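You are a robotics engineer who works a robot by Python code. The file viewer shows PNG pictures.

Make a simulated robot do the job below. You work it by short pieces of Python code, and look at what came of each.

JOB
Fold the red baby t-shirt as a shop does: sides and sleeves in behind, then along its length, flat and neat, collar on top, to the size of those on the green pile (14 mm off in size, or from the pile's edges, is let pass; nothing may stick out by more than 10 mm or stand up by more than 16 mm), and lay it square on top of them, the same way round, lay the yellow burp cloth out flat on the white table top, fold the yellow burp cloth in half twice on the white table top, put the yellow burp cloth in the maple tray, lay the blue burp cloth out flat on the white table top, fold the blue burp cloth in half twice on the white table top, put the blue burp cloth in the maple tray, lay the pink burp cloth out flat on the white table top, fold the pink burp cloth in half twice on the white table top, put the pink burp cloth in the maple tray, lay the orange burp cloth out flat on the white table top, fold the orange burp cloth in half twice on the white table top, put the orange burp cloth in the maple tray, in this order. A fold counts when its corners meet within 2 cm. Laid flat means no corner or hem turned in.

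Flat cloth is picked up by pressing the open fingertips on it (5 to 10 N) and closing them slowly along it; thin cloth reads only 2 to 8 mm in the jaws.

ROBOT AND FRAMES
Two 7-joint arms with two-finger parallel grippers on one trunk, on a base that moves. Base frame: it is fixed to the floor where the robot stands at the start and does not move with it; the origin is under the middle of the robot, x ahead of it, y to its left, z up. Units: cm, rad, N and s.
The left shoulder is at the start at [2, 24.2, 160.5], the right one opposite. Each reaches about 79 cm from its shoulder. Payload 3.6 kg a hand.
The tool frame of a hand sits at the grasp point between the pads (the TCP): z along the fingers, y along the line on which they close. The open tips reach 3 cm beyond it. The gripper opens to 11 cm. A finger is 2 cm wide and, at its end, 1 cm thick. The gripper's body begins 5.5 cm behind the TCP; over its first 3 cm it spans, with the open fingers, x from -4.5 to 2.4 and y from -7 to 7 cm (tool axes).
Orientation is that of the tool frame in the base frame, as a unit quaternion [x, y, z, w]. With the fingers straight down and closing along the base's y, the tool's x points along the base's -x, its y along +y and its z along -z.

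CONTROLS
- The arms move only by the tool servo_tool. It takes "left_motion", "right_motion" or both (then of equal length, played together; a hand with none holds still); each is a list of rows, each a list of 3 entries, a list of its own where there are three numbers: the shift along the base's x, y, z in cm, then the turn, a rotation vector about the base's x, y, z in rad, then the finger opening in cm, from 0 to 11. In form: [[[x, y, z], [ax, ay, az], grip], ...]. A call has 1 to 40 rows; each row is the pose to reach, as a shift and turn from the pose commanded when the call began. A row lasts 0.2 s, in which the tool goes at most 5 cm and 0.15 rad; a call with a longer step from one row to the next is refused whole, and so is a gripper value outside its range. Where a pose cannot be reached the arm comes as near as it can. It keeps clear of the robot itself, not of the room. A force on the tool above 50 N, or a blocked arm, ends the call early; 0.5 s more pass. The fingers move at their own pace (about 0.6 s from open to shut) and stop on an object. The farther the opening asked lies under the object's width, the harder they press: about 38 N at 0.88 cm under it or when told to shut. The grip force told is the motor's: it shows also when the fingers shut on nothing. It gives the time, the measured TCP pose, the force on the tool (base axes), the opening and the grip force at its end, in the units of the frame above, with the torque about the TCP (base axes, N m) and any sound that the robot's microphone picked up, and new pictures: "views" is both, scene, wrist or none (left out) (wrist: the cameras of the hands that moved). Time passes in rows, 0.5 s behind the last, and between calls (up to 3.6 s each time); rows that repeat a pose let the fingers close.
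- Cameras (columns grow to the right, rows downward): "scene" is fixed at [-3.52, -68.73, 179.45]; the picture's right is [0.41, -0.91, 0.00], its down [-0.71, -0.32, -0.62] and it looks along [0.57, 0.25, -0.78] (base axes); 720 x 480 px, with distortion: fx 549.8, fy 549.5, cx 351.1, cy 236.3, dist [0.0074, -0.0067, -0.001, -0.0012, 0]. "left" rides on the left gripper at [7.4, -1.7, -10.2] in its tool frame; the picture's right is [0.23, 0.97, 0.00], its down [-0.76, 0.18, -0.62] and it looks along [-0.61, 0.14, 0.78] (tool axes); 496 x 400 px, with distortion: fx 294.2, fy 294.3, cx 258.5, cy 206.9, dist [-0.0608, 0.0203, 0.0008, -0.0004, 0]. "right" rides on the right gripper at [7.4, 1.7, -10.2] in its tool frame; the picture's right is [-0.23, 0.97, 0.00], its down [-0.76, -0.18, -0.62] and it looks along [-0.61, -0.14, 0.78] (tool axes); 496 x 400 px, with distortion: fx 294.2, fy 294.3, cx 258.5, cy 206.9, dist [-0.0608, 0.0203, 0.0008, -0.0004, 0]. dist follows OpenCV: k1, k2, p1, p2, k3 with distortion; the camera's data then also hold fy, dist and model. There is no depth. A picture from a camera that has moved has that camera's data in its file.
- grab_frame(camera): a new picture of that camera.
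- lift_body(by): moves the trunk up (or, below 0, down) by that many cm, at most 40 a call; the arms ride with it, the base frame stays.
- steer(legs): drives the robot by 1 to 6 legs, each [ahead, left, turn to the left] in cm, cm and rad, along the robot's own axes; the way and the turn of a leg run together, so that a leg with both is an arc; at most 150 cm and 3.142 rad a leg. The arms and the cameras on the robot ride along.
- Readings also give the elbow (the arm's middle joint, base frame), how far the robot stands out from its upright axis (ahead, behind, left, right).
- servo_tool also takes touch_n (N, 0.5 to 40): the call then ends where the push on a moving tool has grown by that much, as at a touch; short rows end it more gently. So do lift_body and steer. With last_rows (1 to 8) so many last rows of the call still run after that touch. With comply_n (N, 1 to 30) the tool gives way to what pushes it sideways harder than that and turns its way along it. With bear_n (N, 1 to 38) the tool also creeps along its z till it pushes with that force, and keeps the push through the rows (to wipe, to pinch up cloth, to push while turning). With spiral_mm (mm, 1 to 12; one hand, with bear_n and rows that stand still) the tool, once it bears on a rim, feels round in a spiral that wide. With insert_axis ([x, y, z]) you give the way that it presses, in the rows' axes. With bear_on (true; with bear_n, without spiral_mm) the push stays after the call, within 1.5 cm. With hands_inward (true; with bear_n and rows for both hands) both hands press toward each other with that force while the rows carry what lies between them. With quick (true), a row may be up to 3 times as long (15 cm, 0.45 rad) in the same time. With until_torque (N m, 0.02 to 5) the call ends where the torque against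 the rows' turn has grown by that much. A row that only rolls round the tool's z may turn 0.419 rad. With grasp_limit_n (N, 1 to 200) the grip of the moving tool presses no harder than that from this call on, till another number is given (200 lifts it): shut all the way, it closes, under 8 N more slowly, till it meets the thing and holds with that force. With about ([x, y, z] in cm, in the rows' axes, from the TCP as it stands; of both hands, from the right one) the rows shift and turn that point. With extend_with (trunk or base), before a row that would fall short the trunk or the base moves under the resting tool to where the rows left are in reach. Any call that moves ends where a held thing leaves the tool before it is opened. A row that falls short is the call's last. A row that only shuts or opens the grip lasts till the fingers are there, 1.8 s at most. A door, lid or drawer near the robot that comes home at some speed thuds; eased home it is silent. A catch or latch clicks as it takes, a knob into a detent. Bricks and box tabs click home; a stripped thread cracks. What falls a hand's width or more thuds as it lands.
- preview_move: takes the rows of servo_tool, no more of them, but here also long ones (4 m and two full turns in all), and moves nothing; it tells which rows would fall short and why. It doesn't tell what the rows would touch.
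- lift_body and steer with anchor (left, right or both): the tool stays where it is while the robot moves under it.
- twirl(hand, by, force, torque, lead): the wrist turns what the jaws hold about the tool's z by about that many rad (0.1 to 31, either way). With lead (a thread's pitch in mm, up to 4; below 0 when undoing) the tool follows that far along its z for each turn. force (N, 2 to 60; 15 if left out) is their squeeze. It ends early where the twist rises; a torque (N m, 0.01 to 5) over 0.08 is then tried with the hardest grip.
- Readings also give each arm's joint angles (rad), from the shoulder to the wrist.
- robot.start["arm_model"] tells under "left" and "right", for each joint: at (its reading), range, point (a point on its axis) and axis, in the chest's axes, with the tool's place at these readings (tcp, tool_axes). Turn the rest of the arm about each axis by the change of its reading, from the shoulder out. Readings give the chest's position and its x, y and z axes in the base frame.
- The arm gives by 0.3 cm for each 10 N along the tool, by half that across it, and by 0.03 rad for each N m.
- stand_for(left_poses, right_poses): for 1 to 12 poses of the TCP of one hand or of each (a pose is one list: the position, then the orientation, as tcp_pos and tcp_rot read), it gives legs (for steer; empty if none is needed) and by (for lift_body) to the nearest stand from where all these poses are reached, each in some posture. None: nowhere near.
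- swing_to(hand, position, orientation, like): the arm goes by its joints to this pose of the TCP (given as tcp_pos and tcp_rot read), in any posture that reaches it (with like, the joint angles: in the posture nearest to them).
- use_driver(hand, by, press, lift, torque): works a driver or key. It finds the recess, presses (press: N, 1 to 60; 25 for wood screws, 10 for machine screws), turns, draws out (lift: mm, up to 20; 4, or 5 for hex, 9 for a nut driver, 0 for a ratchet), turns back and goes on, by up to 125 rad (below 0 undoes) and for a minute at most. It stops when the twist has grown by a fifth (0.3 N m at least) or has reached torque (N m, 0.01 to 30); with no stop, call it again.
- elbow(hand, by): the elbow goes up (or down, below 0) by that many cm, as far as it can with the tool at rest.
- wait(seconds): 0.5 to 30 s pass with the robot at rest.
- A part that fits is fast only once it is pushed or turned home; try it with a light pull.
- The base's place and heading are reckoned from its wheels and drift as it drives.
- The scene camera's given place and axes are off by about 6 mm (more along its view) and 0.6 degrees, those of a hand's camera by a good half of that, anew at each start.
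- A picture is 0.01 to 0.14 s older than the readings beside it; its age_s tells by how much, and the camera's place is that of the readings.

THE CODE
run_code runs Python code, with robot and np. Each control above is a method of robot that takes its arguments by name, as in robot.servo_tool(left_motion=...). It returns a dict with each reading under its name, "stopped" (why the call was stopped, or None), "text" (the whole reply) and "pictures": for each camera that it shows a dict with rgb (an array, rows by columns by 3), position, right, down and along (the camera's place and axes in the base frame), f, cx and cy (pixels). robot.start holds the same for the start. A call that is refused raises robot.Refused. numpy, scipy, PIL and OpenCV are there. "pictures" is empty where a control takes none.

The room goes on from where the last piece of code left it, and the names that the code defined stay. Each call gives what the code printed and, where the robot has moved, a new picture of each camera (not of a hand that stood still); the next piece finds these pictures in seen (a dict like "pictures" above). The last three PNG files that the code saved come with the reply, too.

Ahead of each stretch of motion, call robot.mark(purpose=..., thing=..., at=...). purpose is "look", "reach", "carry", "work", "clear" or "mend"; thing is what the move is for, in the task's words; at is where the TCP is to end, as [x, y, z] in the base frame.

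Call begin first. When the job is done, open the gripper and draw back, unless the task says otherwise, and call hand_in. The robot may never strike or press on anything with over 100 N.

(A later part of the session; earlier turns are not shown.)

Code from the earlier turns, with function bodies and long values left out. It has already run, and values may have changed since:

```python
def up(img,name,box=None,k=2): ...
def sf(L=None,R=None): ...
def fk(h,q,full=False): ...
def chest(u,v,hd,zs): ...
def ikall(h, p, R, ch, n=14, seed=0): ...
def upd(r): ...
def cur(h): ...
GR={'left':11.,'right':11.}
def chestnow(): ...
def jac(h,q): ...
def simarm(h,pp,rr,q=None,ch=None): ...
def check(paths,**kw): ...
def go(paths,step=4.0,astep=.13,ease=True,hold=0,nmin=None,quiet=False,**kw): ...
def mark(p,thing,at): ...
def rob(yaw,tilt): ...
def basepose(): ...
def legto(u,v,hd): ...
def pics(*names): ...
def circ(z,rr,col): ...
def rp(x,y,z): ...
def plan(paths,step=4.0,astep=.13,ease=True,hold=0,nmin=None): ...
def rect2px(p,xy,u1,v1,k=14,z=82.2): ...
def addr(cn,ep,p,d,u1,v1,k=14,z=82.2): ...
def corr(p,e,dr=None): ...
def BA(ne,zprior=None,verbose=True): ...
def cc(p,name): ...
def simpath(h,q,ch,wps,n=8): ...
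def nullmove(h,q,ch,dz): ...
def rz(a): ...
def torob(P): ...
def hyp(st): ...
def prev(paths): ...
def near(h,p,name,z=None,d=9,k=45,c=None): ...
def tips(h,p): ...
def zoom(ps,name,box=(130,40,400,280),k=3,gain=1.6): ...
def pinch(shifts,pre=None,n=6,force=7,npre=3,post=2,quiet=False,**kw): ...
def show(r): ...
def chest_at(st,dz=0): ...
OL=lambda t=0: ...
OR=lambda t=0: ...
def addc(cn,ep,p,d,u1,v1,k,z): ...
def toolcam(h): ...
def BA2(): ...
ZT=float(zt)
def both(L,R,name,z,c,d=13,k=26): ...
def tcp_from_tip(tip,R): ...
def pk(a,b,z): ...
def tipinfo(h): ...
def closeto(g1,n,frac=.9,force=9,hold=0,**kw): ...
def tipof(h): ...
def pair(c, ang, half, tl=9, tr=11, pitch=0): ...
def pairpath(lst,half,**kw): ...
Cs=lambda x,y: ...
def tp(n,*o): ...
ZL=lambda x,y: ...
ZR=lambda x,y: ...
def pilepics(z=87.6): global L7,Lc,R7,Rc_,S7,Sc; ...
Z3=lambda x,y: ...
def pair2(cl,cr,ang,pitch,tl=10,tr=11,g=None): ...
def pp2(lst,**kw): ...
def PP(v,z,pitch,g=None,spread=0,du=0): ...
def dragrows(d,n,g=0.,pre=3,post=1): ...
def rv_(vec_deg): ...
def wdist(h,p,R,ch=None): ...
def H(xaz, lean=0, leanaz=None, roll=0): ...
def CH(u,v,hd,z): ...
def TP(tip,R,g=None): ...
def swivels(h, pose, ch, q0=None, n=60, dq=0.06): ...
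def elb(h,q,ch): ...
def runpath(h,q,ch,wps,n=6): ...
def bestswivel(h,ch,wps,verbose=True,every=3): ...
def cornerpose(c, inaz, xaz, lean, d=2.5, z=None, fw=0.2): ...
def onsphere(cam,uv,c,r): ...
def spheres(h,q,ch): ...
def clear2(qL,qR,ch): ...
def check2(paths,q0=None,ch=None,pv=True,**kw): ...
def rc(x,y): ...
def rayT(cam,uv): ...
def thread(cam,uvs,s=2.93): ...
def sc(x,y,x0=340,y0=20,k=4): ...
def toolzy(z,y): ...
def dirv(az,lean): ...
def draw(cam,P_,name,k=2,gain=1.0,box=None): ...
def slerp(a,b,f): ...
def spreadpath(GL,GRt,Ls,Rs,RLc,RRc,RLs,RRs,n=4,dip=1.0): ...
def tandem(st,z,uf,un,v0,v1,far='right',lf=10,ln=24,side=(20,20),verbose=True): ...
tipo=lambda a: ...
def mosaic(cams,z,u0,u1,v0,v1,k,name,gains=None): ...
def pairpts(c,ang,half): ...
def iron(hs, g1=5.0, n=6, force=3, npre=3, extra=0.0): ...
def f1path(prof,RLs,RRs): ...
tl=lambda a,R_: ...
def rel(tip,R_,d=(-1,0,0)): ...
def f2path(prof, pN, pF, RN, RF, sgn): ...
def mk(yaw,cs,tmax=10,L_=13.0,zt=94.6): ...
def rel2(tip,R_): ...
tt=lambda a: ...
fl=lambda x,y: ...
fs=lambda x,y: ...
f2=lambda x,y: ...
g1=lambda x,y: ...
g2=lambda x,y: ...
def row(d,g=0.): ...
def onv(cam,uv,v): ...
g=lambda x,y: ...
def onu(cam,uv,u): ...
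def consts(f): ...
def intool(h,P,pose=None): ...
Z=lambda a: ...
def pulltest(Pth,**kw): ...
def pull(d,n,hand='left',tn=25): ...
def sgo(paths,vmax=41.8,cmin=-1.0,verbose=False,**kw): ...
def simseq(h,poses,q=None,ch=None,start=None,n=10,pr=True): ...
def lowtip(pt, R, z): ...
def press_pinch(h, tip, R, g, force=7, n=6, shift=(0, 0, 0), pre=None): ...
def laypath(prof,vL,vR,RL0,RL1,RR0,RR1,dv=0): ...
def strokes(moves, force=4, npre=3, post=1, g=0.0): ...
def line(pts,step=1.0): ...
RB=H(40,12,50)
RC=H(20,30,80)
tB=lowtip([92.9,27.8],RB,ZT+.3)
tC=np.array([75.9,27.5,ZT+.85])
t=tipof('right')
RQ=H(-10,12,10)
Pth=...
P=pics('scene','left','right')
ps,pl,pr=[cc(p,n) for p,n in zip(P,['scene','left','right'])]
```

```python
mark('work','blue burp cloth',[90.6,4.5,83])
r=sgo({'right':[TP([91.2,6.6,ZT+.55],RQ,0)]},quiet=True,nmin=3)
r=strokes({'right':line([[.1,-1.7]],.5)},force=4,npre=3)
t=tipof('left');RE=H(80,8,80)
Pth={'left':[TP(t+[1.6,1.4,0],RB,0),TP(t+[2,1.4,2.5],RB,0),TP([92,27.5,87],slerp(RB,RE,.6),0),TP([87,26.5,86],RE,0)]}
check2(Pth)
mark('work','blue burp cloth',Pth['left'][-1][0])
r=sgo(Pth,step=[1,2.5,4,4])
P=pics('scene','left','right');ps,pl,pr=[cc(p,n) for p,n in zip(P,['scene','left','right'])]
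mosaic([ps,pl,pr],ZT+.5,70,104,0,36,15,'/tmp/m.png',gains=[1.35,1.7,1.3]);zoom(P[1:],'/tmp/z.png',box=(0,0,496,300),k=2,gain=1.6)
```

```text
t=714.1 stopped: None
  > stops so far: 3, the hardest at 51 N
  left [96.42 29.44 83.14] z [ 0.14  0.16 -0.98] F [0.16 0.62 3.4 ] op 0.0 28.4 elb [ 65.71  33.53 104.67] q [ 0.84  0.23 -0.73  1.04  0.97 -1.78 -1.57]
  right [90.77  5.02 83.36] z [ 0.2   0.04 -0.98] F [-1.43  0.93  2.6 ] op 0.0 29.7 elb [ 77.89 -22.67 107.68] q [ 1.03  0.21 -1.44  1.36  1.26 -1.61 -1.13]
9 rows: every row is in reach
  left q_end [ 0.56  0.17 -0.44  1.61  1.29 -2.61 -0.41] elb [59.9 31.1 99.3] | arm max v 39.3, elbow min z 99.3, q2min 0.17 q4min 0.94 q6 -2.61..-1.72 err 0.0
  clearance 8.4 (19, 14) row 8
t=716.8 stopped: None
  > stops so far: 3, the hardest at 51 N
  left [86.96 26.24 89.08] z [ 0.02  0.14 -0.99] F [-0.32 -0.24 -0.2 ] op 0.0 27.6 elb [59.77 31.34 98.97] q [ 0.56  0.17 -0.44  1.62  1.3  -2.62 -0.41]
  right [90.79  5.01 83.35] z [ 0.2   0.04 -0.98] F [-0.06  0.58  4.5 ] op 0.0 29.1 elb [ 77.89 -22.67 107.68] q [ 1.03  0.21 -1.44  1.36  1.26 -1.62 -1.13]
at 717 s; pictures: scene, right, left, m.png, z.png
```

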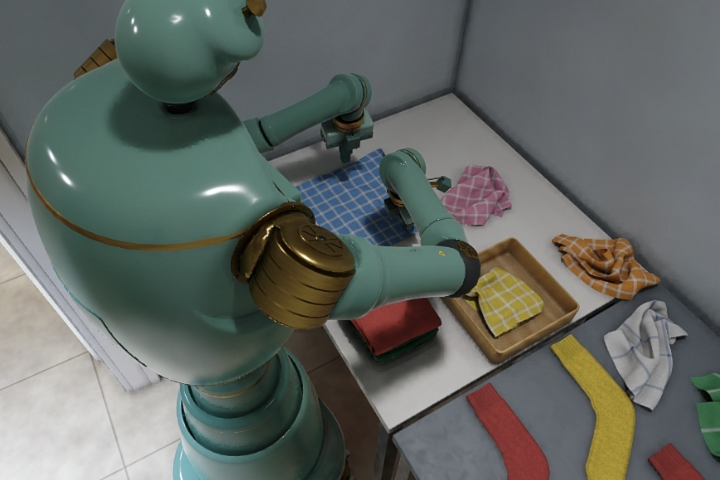

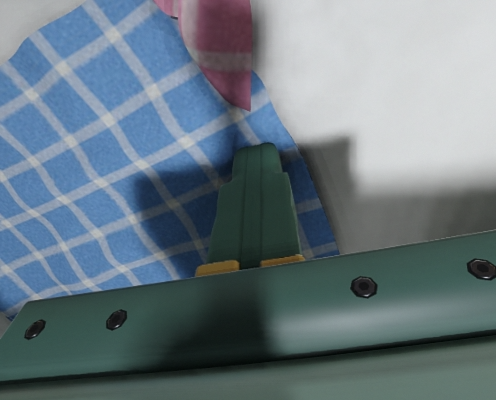

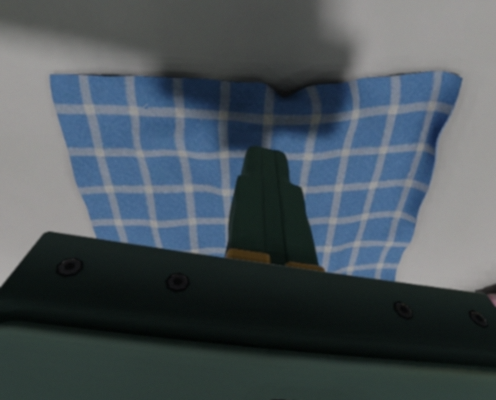

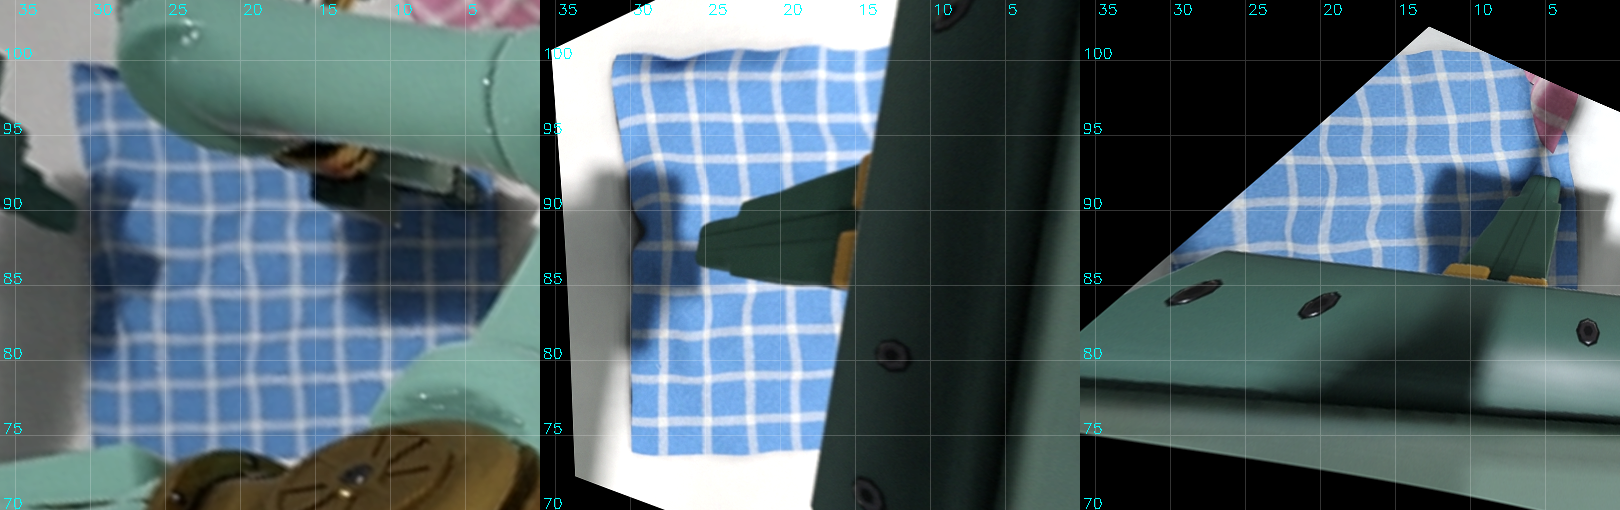

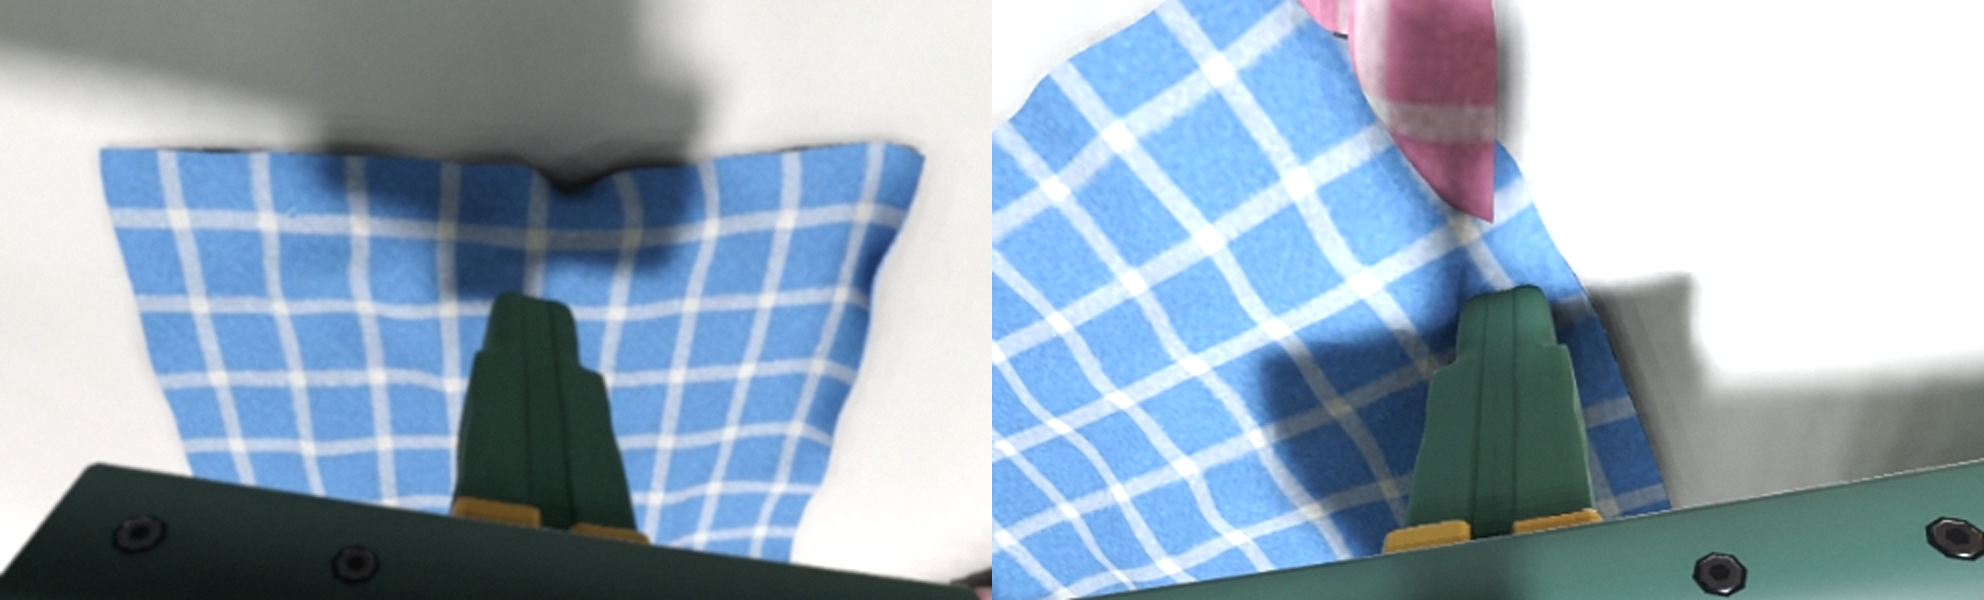

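```python
t=tipof('right');RS=H(0,32,8)
Pth={'right':[TP(t+[0,0,3],RQ,0),TP([98,9.5,87],slerp(RQ,RS,.7),0),TP([103.2,11.8,83.5],RS,0),TP([103.6,11.2,ZT+.9],RS,0),TP([103.6,5,ZT+.85],RS,0),TP([103,-0.5,ZT+.85],RS,0),TP([100.8,-4,ZT+.85],RS,0),TP([99,-2.5,85],RS,0),TP([97,1,90],H(10,22,10),0)]}
check2(Pth)
mark('work','pink burp cloth off the corner of the blue burp cloth',[99,-4,83.5])
r=sgo(Pth,step=[3,4,4,2.5,2.2,2.2,2.2,3.5,4])
P=pics('scene','left','right');ps,pl,pr=[cc(p,n) for p,n in zip(P,['scene','left','right'])]
mosaic([ps,pr],ZT+.5,70,120,-14,36,15,'/tmp/m.png',gains=[1.35,1.3]);up(P[2]['rgb'],'/tmp/r.png')
```

```text
15 rows: every row is in reach
  right q_end [ 1.23  0.4  -1.48  1.61  1.3  -1.65 -1.4 ] elb [ 80.6 -28.  113.3] | arm max v 18.5, elbow min z 108.1, q2min -0.08 q4min 0.83 q6 -1.71..-1.17 err 0.0
  clearance 2.6 (19, 13) row 4
t=721.0 stopped: None
  > stops so far: 3, the hardest at 51 N
  left [86.92 26.35 89.07] z [ 0.02  0.14 -0.99] F [-0.17 -1.12 -0.5 ] op 0.0 27.8 elb [60.06 30.98 98.87] q [ 0.56  0.17 -0.44  1.61  1.3  -2.62 -0.41]
  right [96.19  0.55 92.58] z [ 0.37  0.07 -0.93] F [-0.18 -0.26  0.1 ] op 0.0 29.5 elb [ 80.67 -27.92 113.6 ] q [ 1.23  0.4  -1.49  1.61  1.29 -1.63 -1.41]
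at 721 s; pictures: scene, right, m.png, r.png
```

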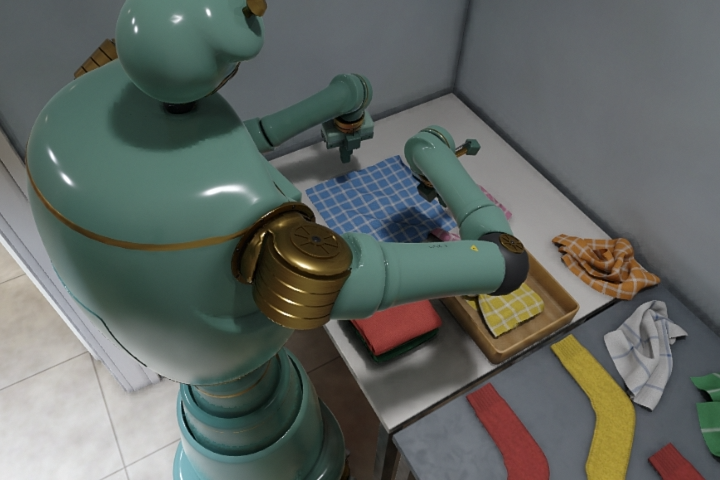

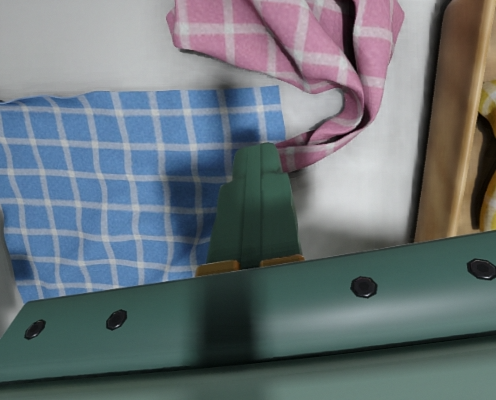

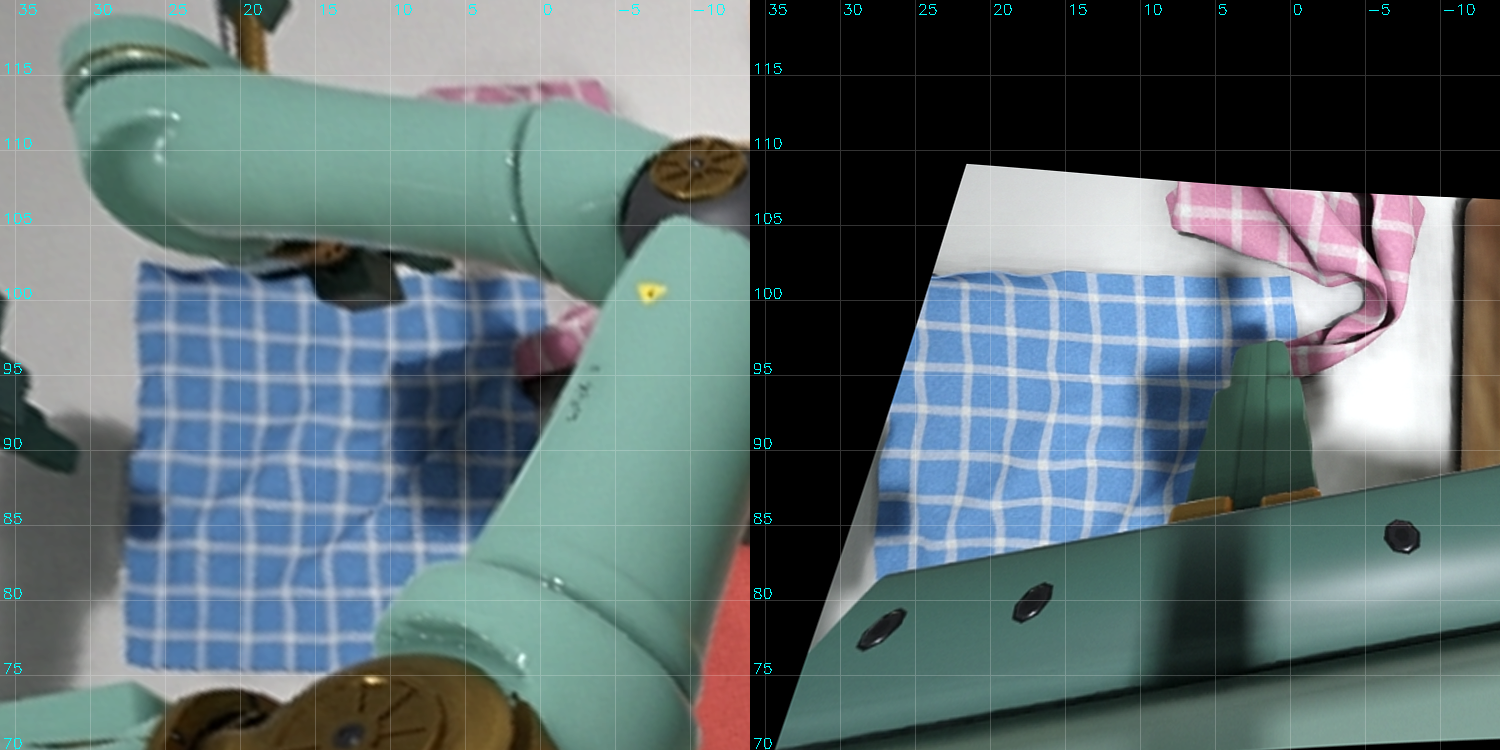

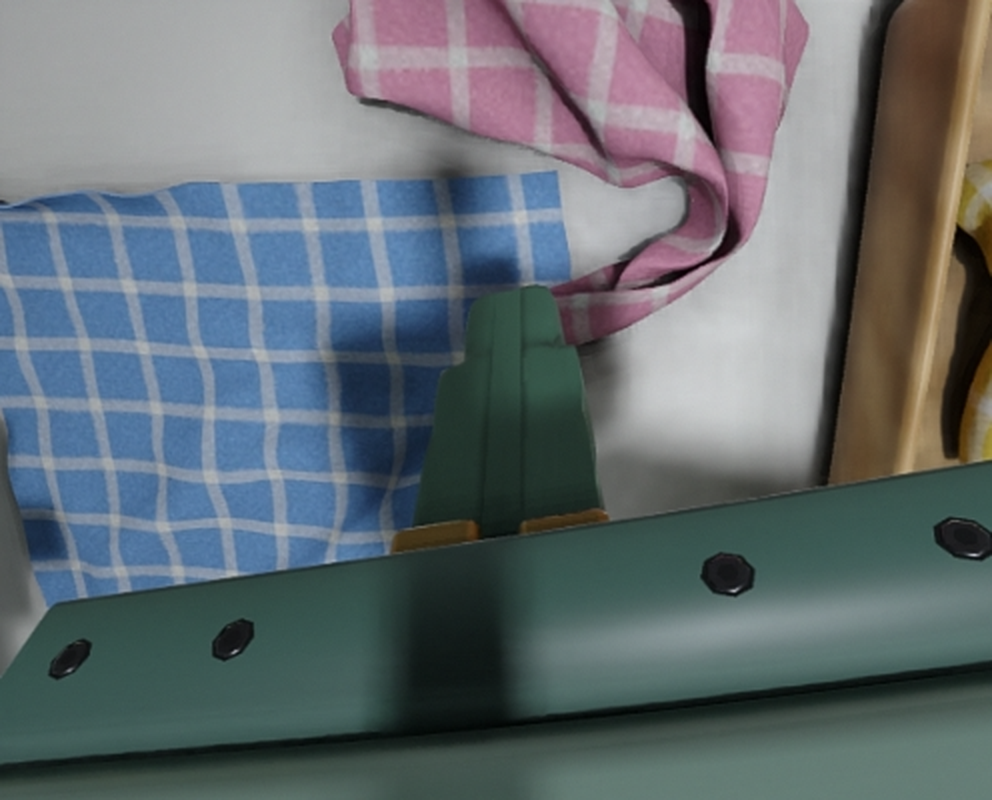

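```python
RL1=H(90,28);RR1=H(90,10)
pL=np.array([89.2,26.4,ZT+.62]);pR=np.array([88.8,2.6,ZT+.32])
Pth={'left':[TP([88.5,26,86.5],slerp(cur('left')[1],RL1,.6),2),TP(pL+[0,-1.5,4.5],RL1,3.4)],'right':[TP([92,1,90],H(50,16,40),2),TP(pR+[-1.5,-1,7.5],RR1,3.4)]}
check2(Pth)
mark('reach','blue burp cloth',tcp_from_tip(pR,RR1))
r=sgo(Pth)
P=pics('scene','left','right');ps,pl,pr=[cc(p,n) for p,n in zip(P,['scene','left','right'])]
mosaic([ps,pl,pr],ZT+.35,70,106,-6,32,16,'/tmp/m.png',gains=[1.35,1.7,1.3]);up(P[2]['rgb'],'/tmp/r.png')
```

```text
13 rows: every row is in reach
  left q_end [ 0.68  0.04 -0.66  1.34  1.   -2.64 -0.14] elb [ 63.3  27.  100.9] | arm max v 37.2, elbow min z 99.4, q2min 0.04 q4min 1.34 q6 -2.70..-2.63 err 0.0
  right q_end [ 1.23  0.46 -1.53  1.7   1.65 -1.54 -2.85] elb [ 80.2 -30.  113.5] | arm max v 9.7, elbow min z 113.5, q2min 0.41 q4min 1.62 q6 -1.62..-1.52 err 0.0
  clearance 0.3 (11, 24) row 12
t=724.4 stopped: None
  > stops so far: 3, the hardest at 51 N
  left [89.15 23.3  87.73] z [ 0.    0.46 -0.89] F [ 0.31  1.1  -0.8 ] op 3.38 0.1 elb [ 63.33  26.97 100.95] q [ 0.67  0.04 -0.66  1.35  1.   -2.64 -0.14]
  right [87.05  1.29 90.72] z [-0.    0.18 -0.98] F [ 0.98 -0.15  0.  ] op 3.41 0.0 elb [ 80.25 -30.11 113.43] q [ 1.23  0.46 -1.53  1.71  1.65 -1.54 -2.84]
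at 724 s; pictures: scene, right, left, m.png, r.png
```

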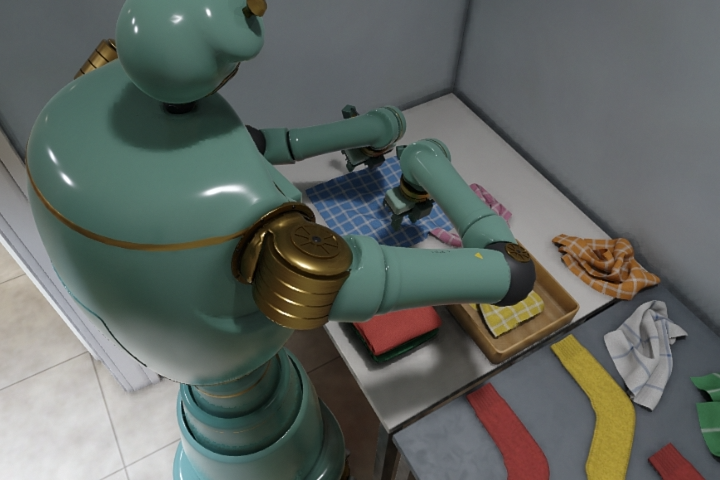

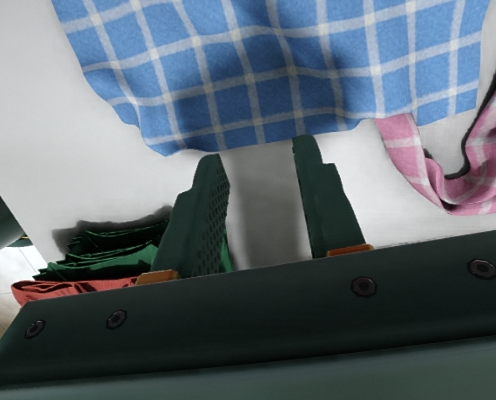

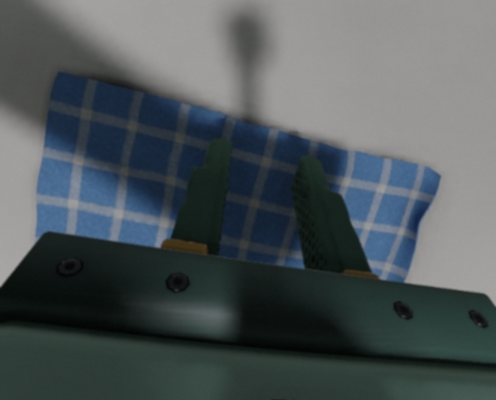

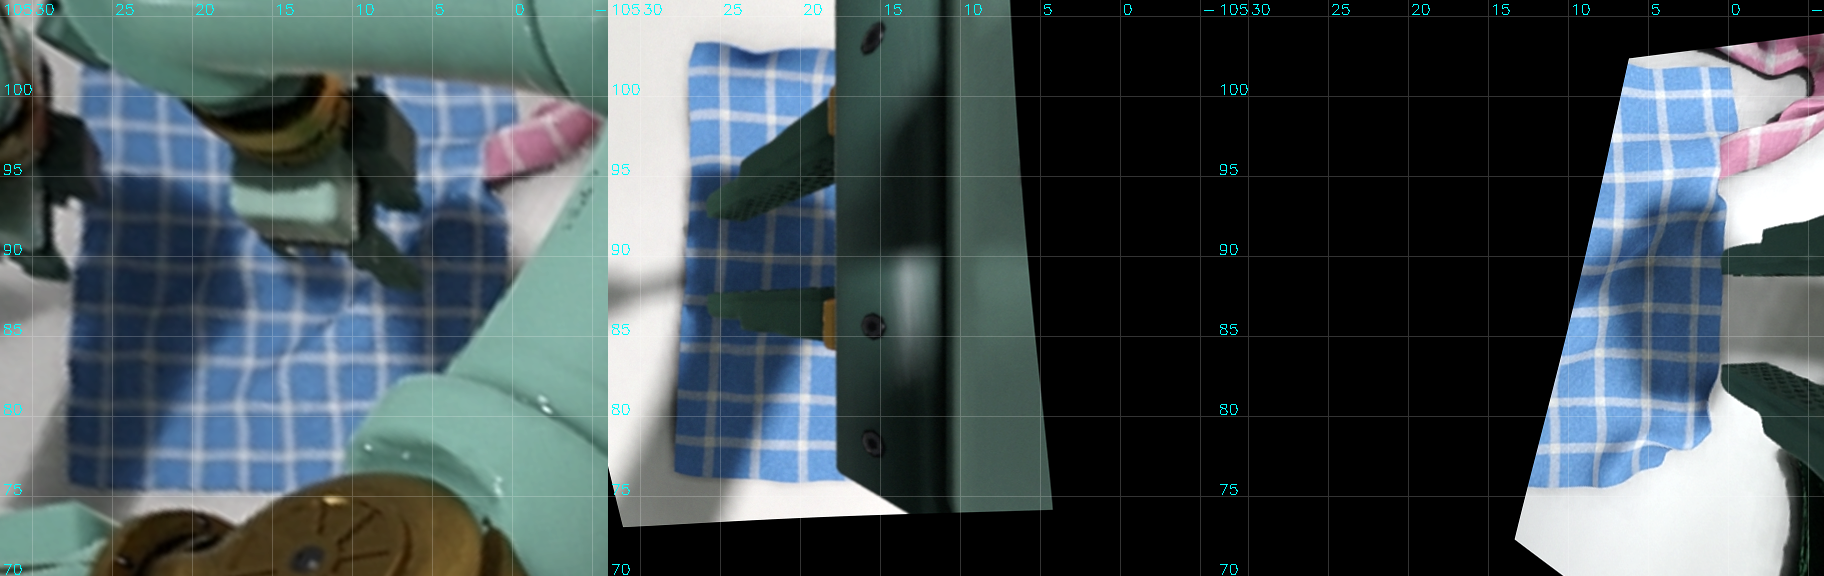

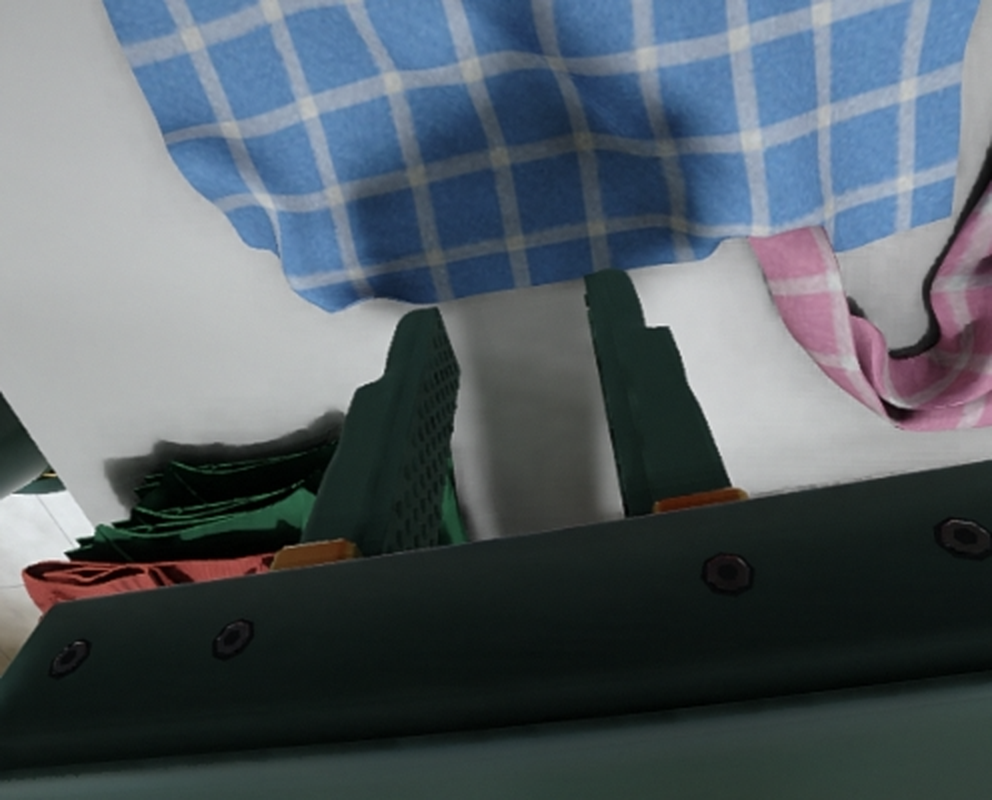

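```python
RU=H(-57,0)
Pth={'right':[TP([84,2.5,88],H(15,6,40),3.4),TP([79,3.2,86],RU,3.4)]}
check2(Pth)
mark('mend','tucked corner of the blue burp cloth',Pth['right'][-1][0])
r=sgo(Pth)
prA=pr
P=pics('scene','left','right');ps,pl,pr=[cc(p,n) for p,n in zip(P,['scene','left','right'])]
mosaic([prA,pr],ZT+.5,72,86,-2,12,50,'/tmp/m.png',gains=[1.4,1.5]);zoom([P[2]],'/tmp/r.png',box=(100,40,400,280),k=4,gain=1.5)
```

```text
22 rows: every row is in reach
  right q_end [ 1.28  0.31 -1.73  1.82  1.66 -1.69  0.11] elb [ 81.2 -25.1 113.9] | arm max v 10.8, elbow min z 113.4, q2min 0.31 q4min 1.71 q6 -1.70..-1.54 err 0.0
  clearance 0.2 (11, 24) row 0
t=729.3 stopped: None
  > stops so far: 3, the hardest at 51 N
  left [89.14 23.29 87.74] z [ 0.    0.46 -0.89] F [0.12 0.34 0.3 ] op 3.38 0.0 elb [ 63.33  26.97 100.95] q [ 0.67  0.04 -0.66  1.36  1.   -2.64 -0.14]
  right [79.11  3.07 88.82] z [-0.  0. -1.] F [ 0.03  1.14 -0.9 ] op 3.41 0.0 elb [ 81.18 -25.   114.08] q [ 1.29  0.3  -1.74  1.81  1.66 -1.67  0.1 ]
at 729 s; pictures: scene, right, m.png, r.png
```

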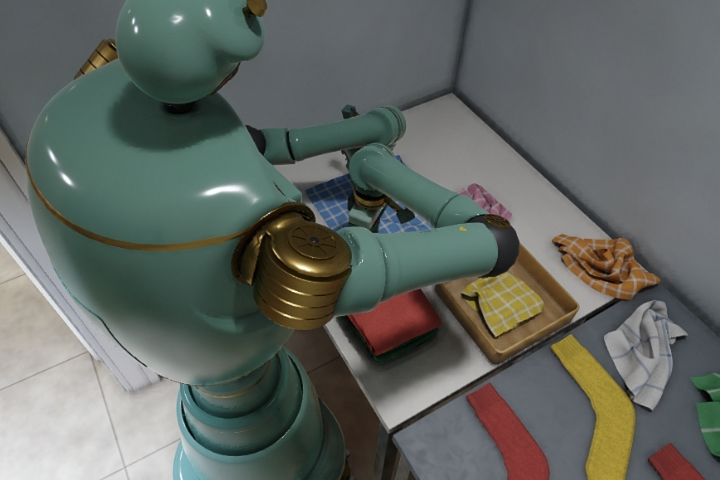

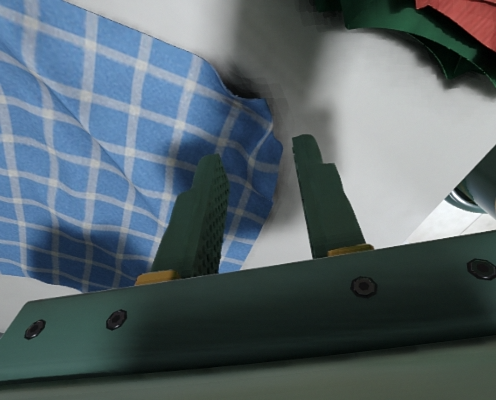

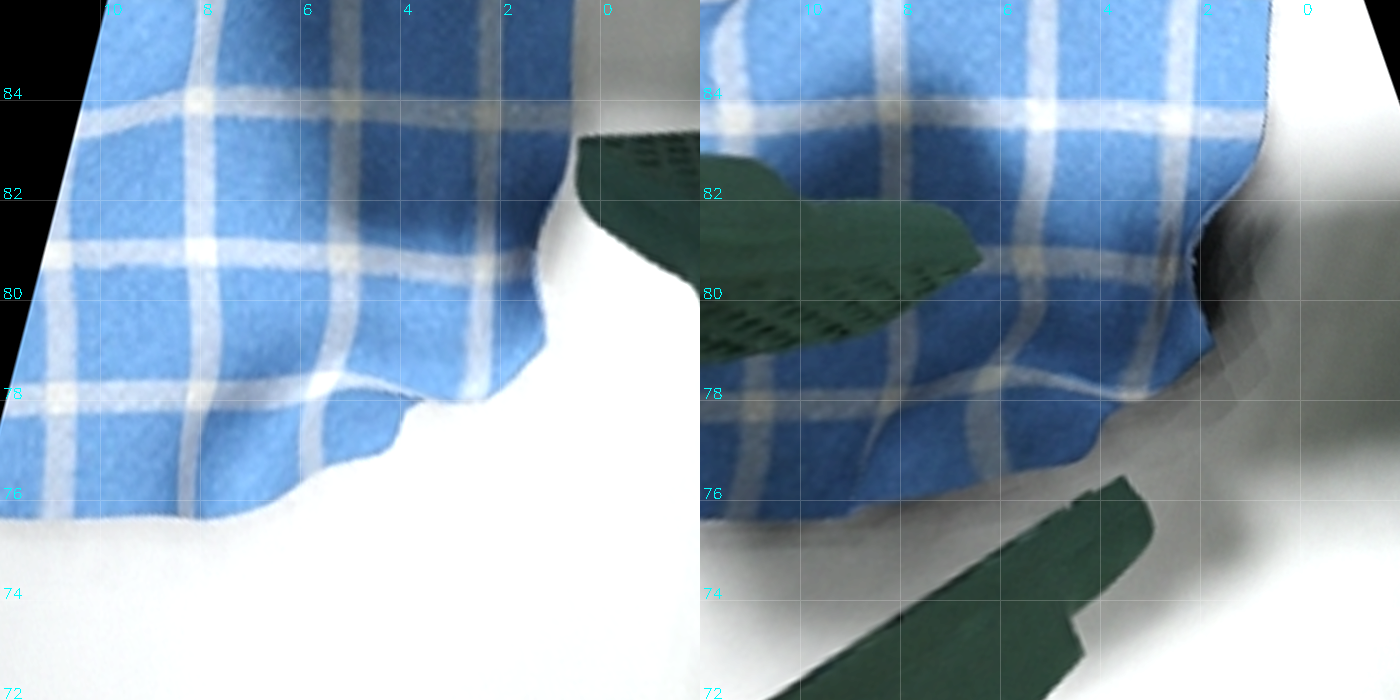

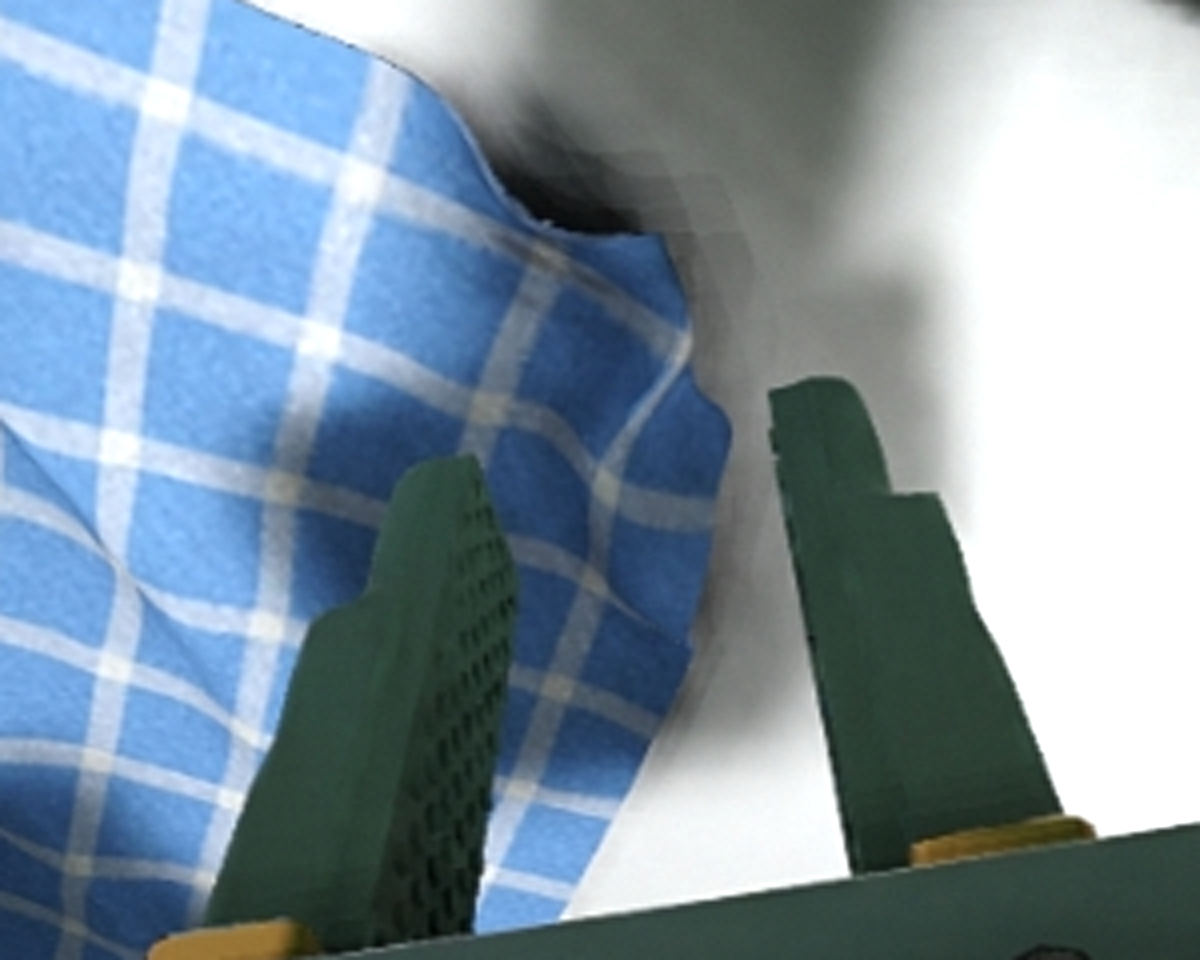

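```python
RG=H(0,6,-90);RB=H(40,12,50)
tP=lowtip([98.3,23.0],RB,ZT+.3);tG=np.array([81.0,2.2,ZT+.6])
Pth={'left':[TP([93,24,85.5],slerp(cur('left')[1],RB,.6),1.5),TP(tP+[0,0,2],RB,0),TP(tP+[0,0,.1],RB,0)],
     'right':[TP([80.3,2.5,85],slerp(RU,RG,.6),2.9),TP(tG+[0,0,3],RG,2.7),TP(tG+[0,0,2.3],RG,2.7)]}
check2(Pth)
mark('mend','tucked corner of the blue burp cloth',tcp_from_tip(tG,RG))
r=sgo(Pth)
prB=pr
P=pics('right');pr=cc(P[0],'right');tipinfo('right')
mosaic([prA,prB,pr],ZT+1.5,74,86,-2,10,45,'/tmp/m.png',gains=[1.4,1.5,1.5]);zoom(P,'/tmp/r.png',box=(100,40,400,280),k=4,gain=1.5)
```

```text
11 rows: every row is in reach
  left q_end [ 0.97  0.1  -0.92  0.85  1.02 -1.69 -1.51] elb [ 69.2  29.4 107.2] | arm max v 37.7, elbow min z 100.8, q2min 0.04 q4min 0.85 q6 -2.63..-1.69 err 0.0
  right q_end [ 1.23  0.25 -1.74  1.65  1.67 -1.74 -0.96] elb [ 80.6 -23.4 112.4] | arm max v 11.2, elbow min z 112.4, q2min 0.25 q4min 1.65 q6 -1.75..-1.67 err 0.0
  clearance 4.8 (10, 13) row 0
t=731.9 stopped: None
  > stops so far: 3, the hardest at 51 N
  left [98.49 23.03 83.29] z [ 0.13  0.16 -0.98] F [0.34 0.38 0.2 ] op 0.03 29.4 elb [ 69.04  29.15 107.  ] q [ 0.96  0.1  -0.9   0.86  1.01 -1.7  -1.5 ]
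  right [80.93  2.56 85.85] z [ 0.   -0.11 -0.99] F [ 0.64 -0.02  0.1 ] op 2.69 0.1 elb [ 80.85 -23.17 112.1 ] q [ 1.24  0.24 -1.75  1.65  1.68 -1.75 -0.94]
right pad low edges [[81.93, 0.9, 83.02], [79.93, 0.9, 83.01], [81.93, 3.57, 82.72], [79.93, 3.57, 82.72]]
at 732 s; pictures: scene, right, left, m.png, r.png
```

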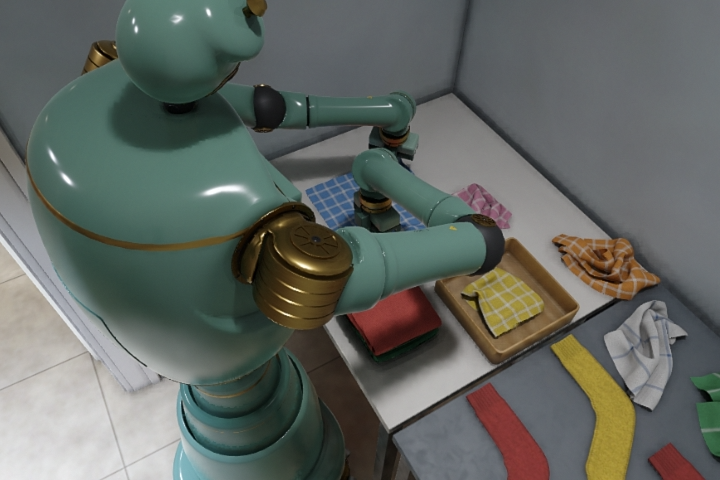

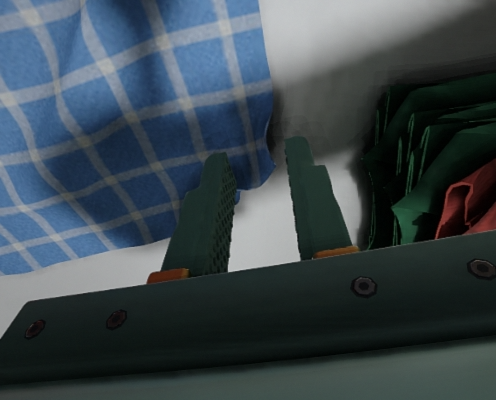

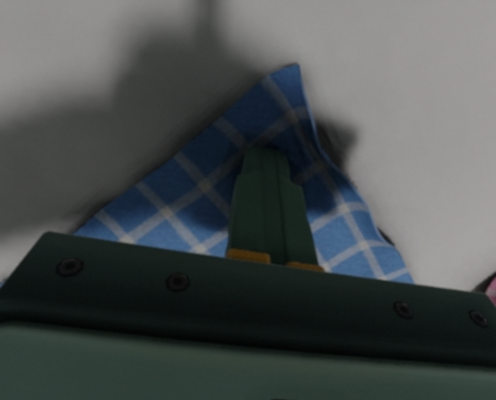

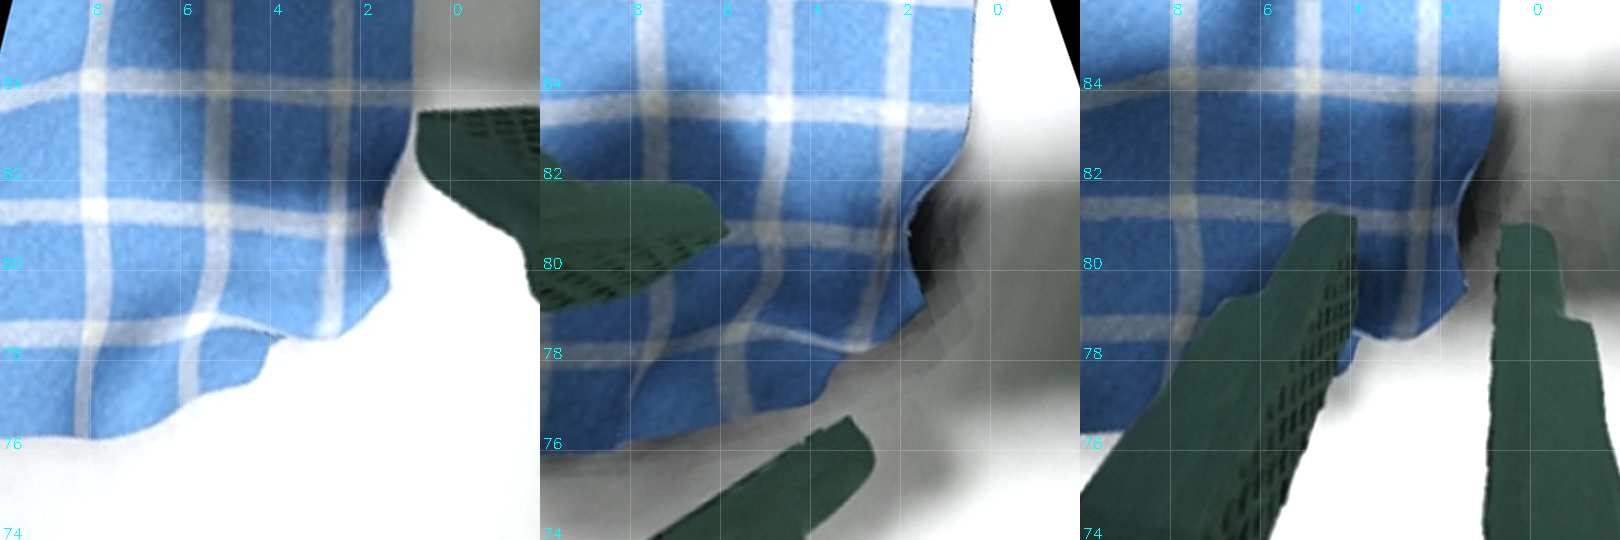

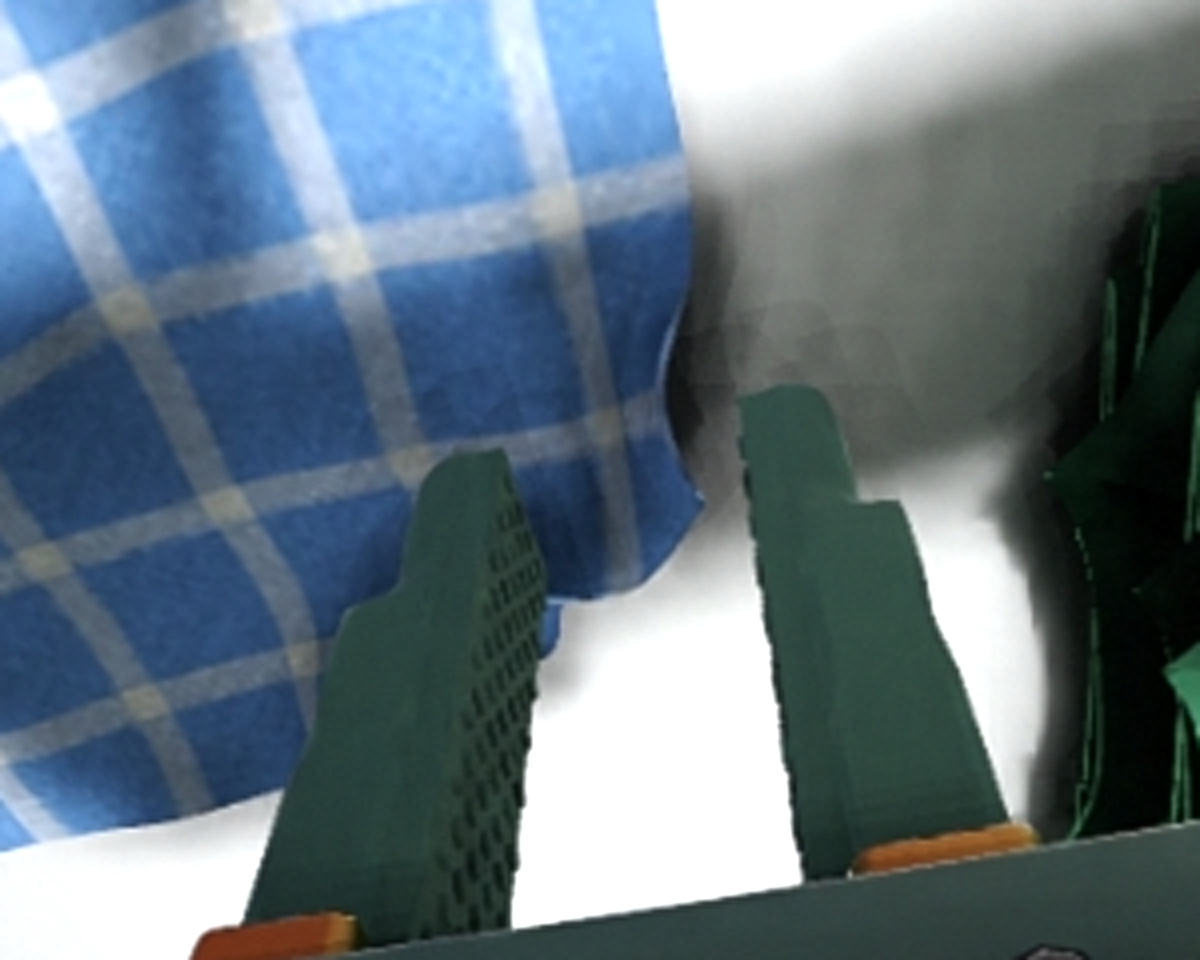

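```python
tG=np.array([81.1,2.25,ZT+.62])
r=sgo({'right':[TP(tG,RG,2.7)]},quiet=True,nmin=4)
n=6;g=2.7
rows=[row([0,1.0*min(1,(i+1)/5),0],g*(1-(i+1)/n)) for i in range(n)];rows+=[rows[-1]]*2
r=upd(robot.servo_tool(right_motion=rows,views='none'));GR['right']=0.;show(r)
P=pics('right');pr=cc(P[0],'right');zoom(P,'/tmp/r.png',box=(100,40,400,280),k=4,gain=1.5)
```

```text
t=735.0 stopped: None
  > stops so far: 3, the hardest at 51 N
  left [98.48 23.01 83.3 ] z [ 0.13  0.16 -0.98] F [0.26 0.32 0.  ] op 0.03 29.9 elb [ 69.04  29.15 107.  ] q [ 0.96  0.1  -0.9   0.86  1.01 -1.7  -1.5 ]
  right [81.16  3.52 83.72] z [ 0.   -0.1  -0.99] F [0.1 0.2 0.6] op 0.21 37.4 elb [ 79.86 -22.05 111.06] q [ 1.19  0.2  -1.75  1.56  1.62 -1.71 -0.99]
at 735 s; pictures: scene, right, r.png
```

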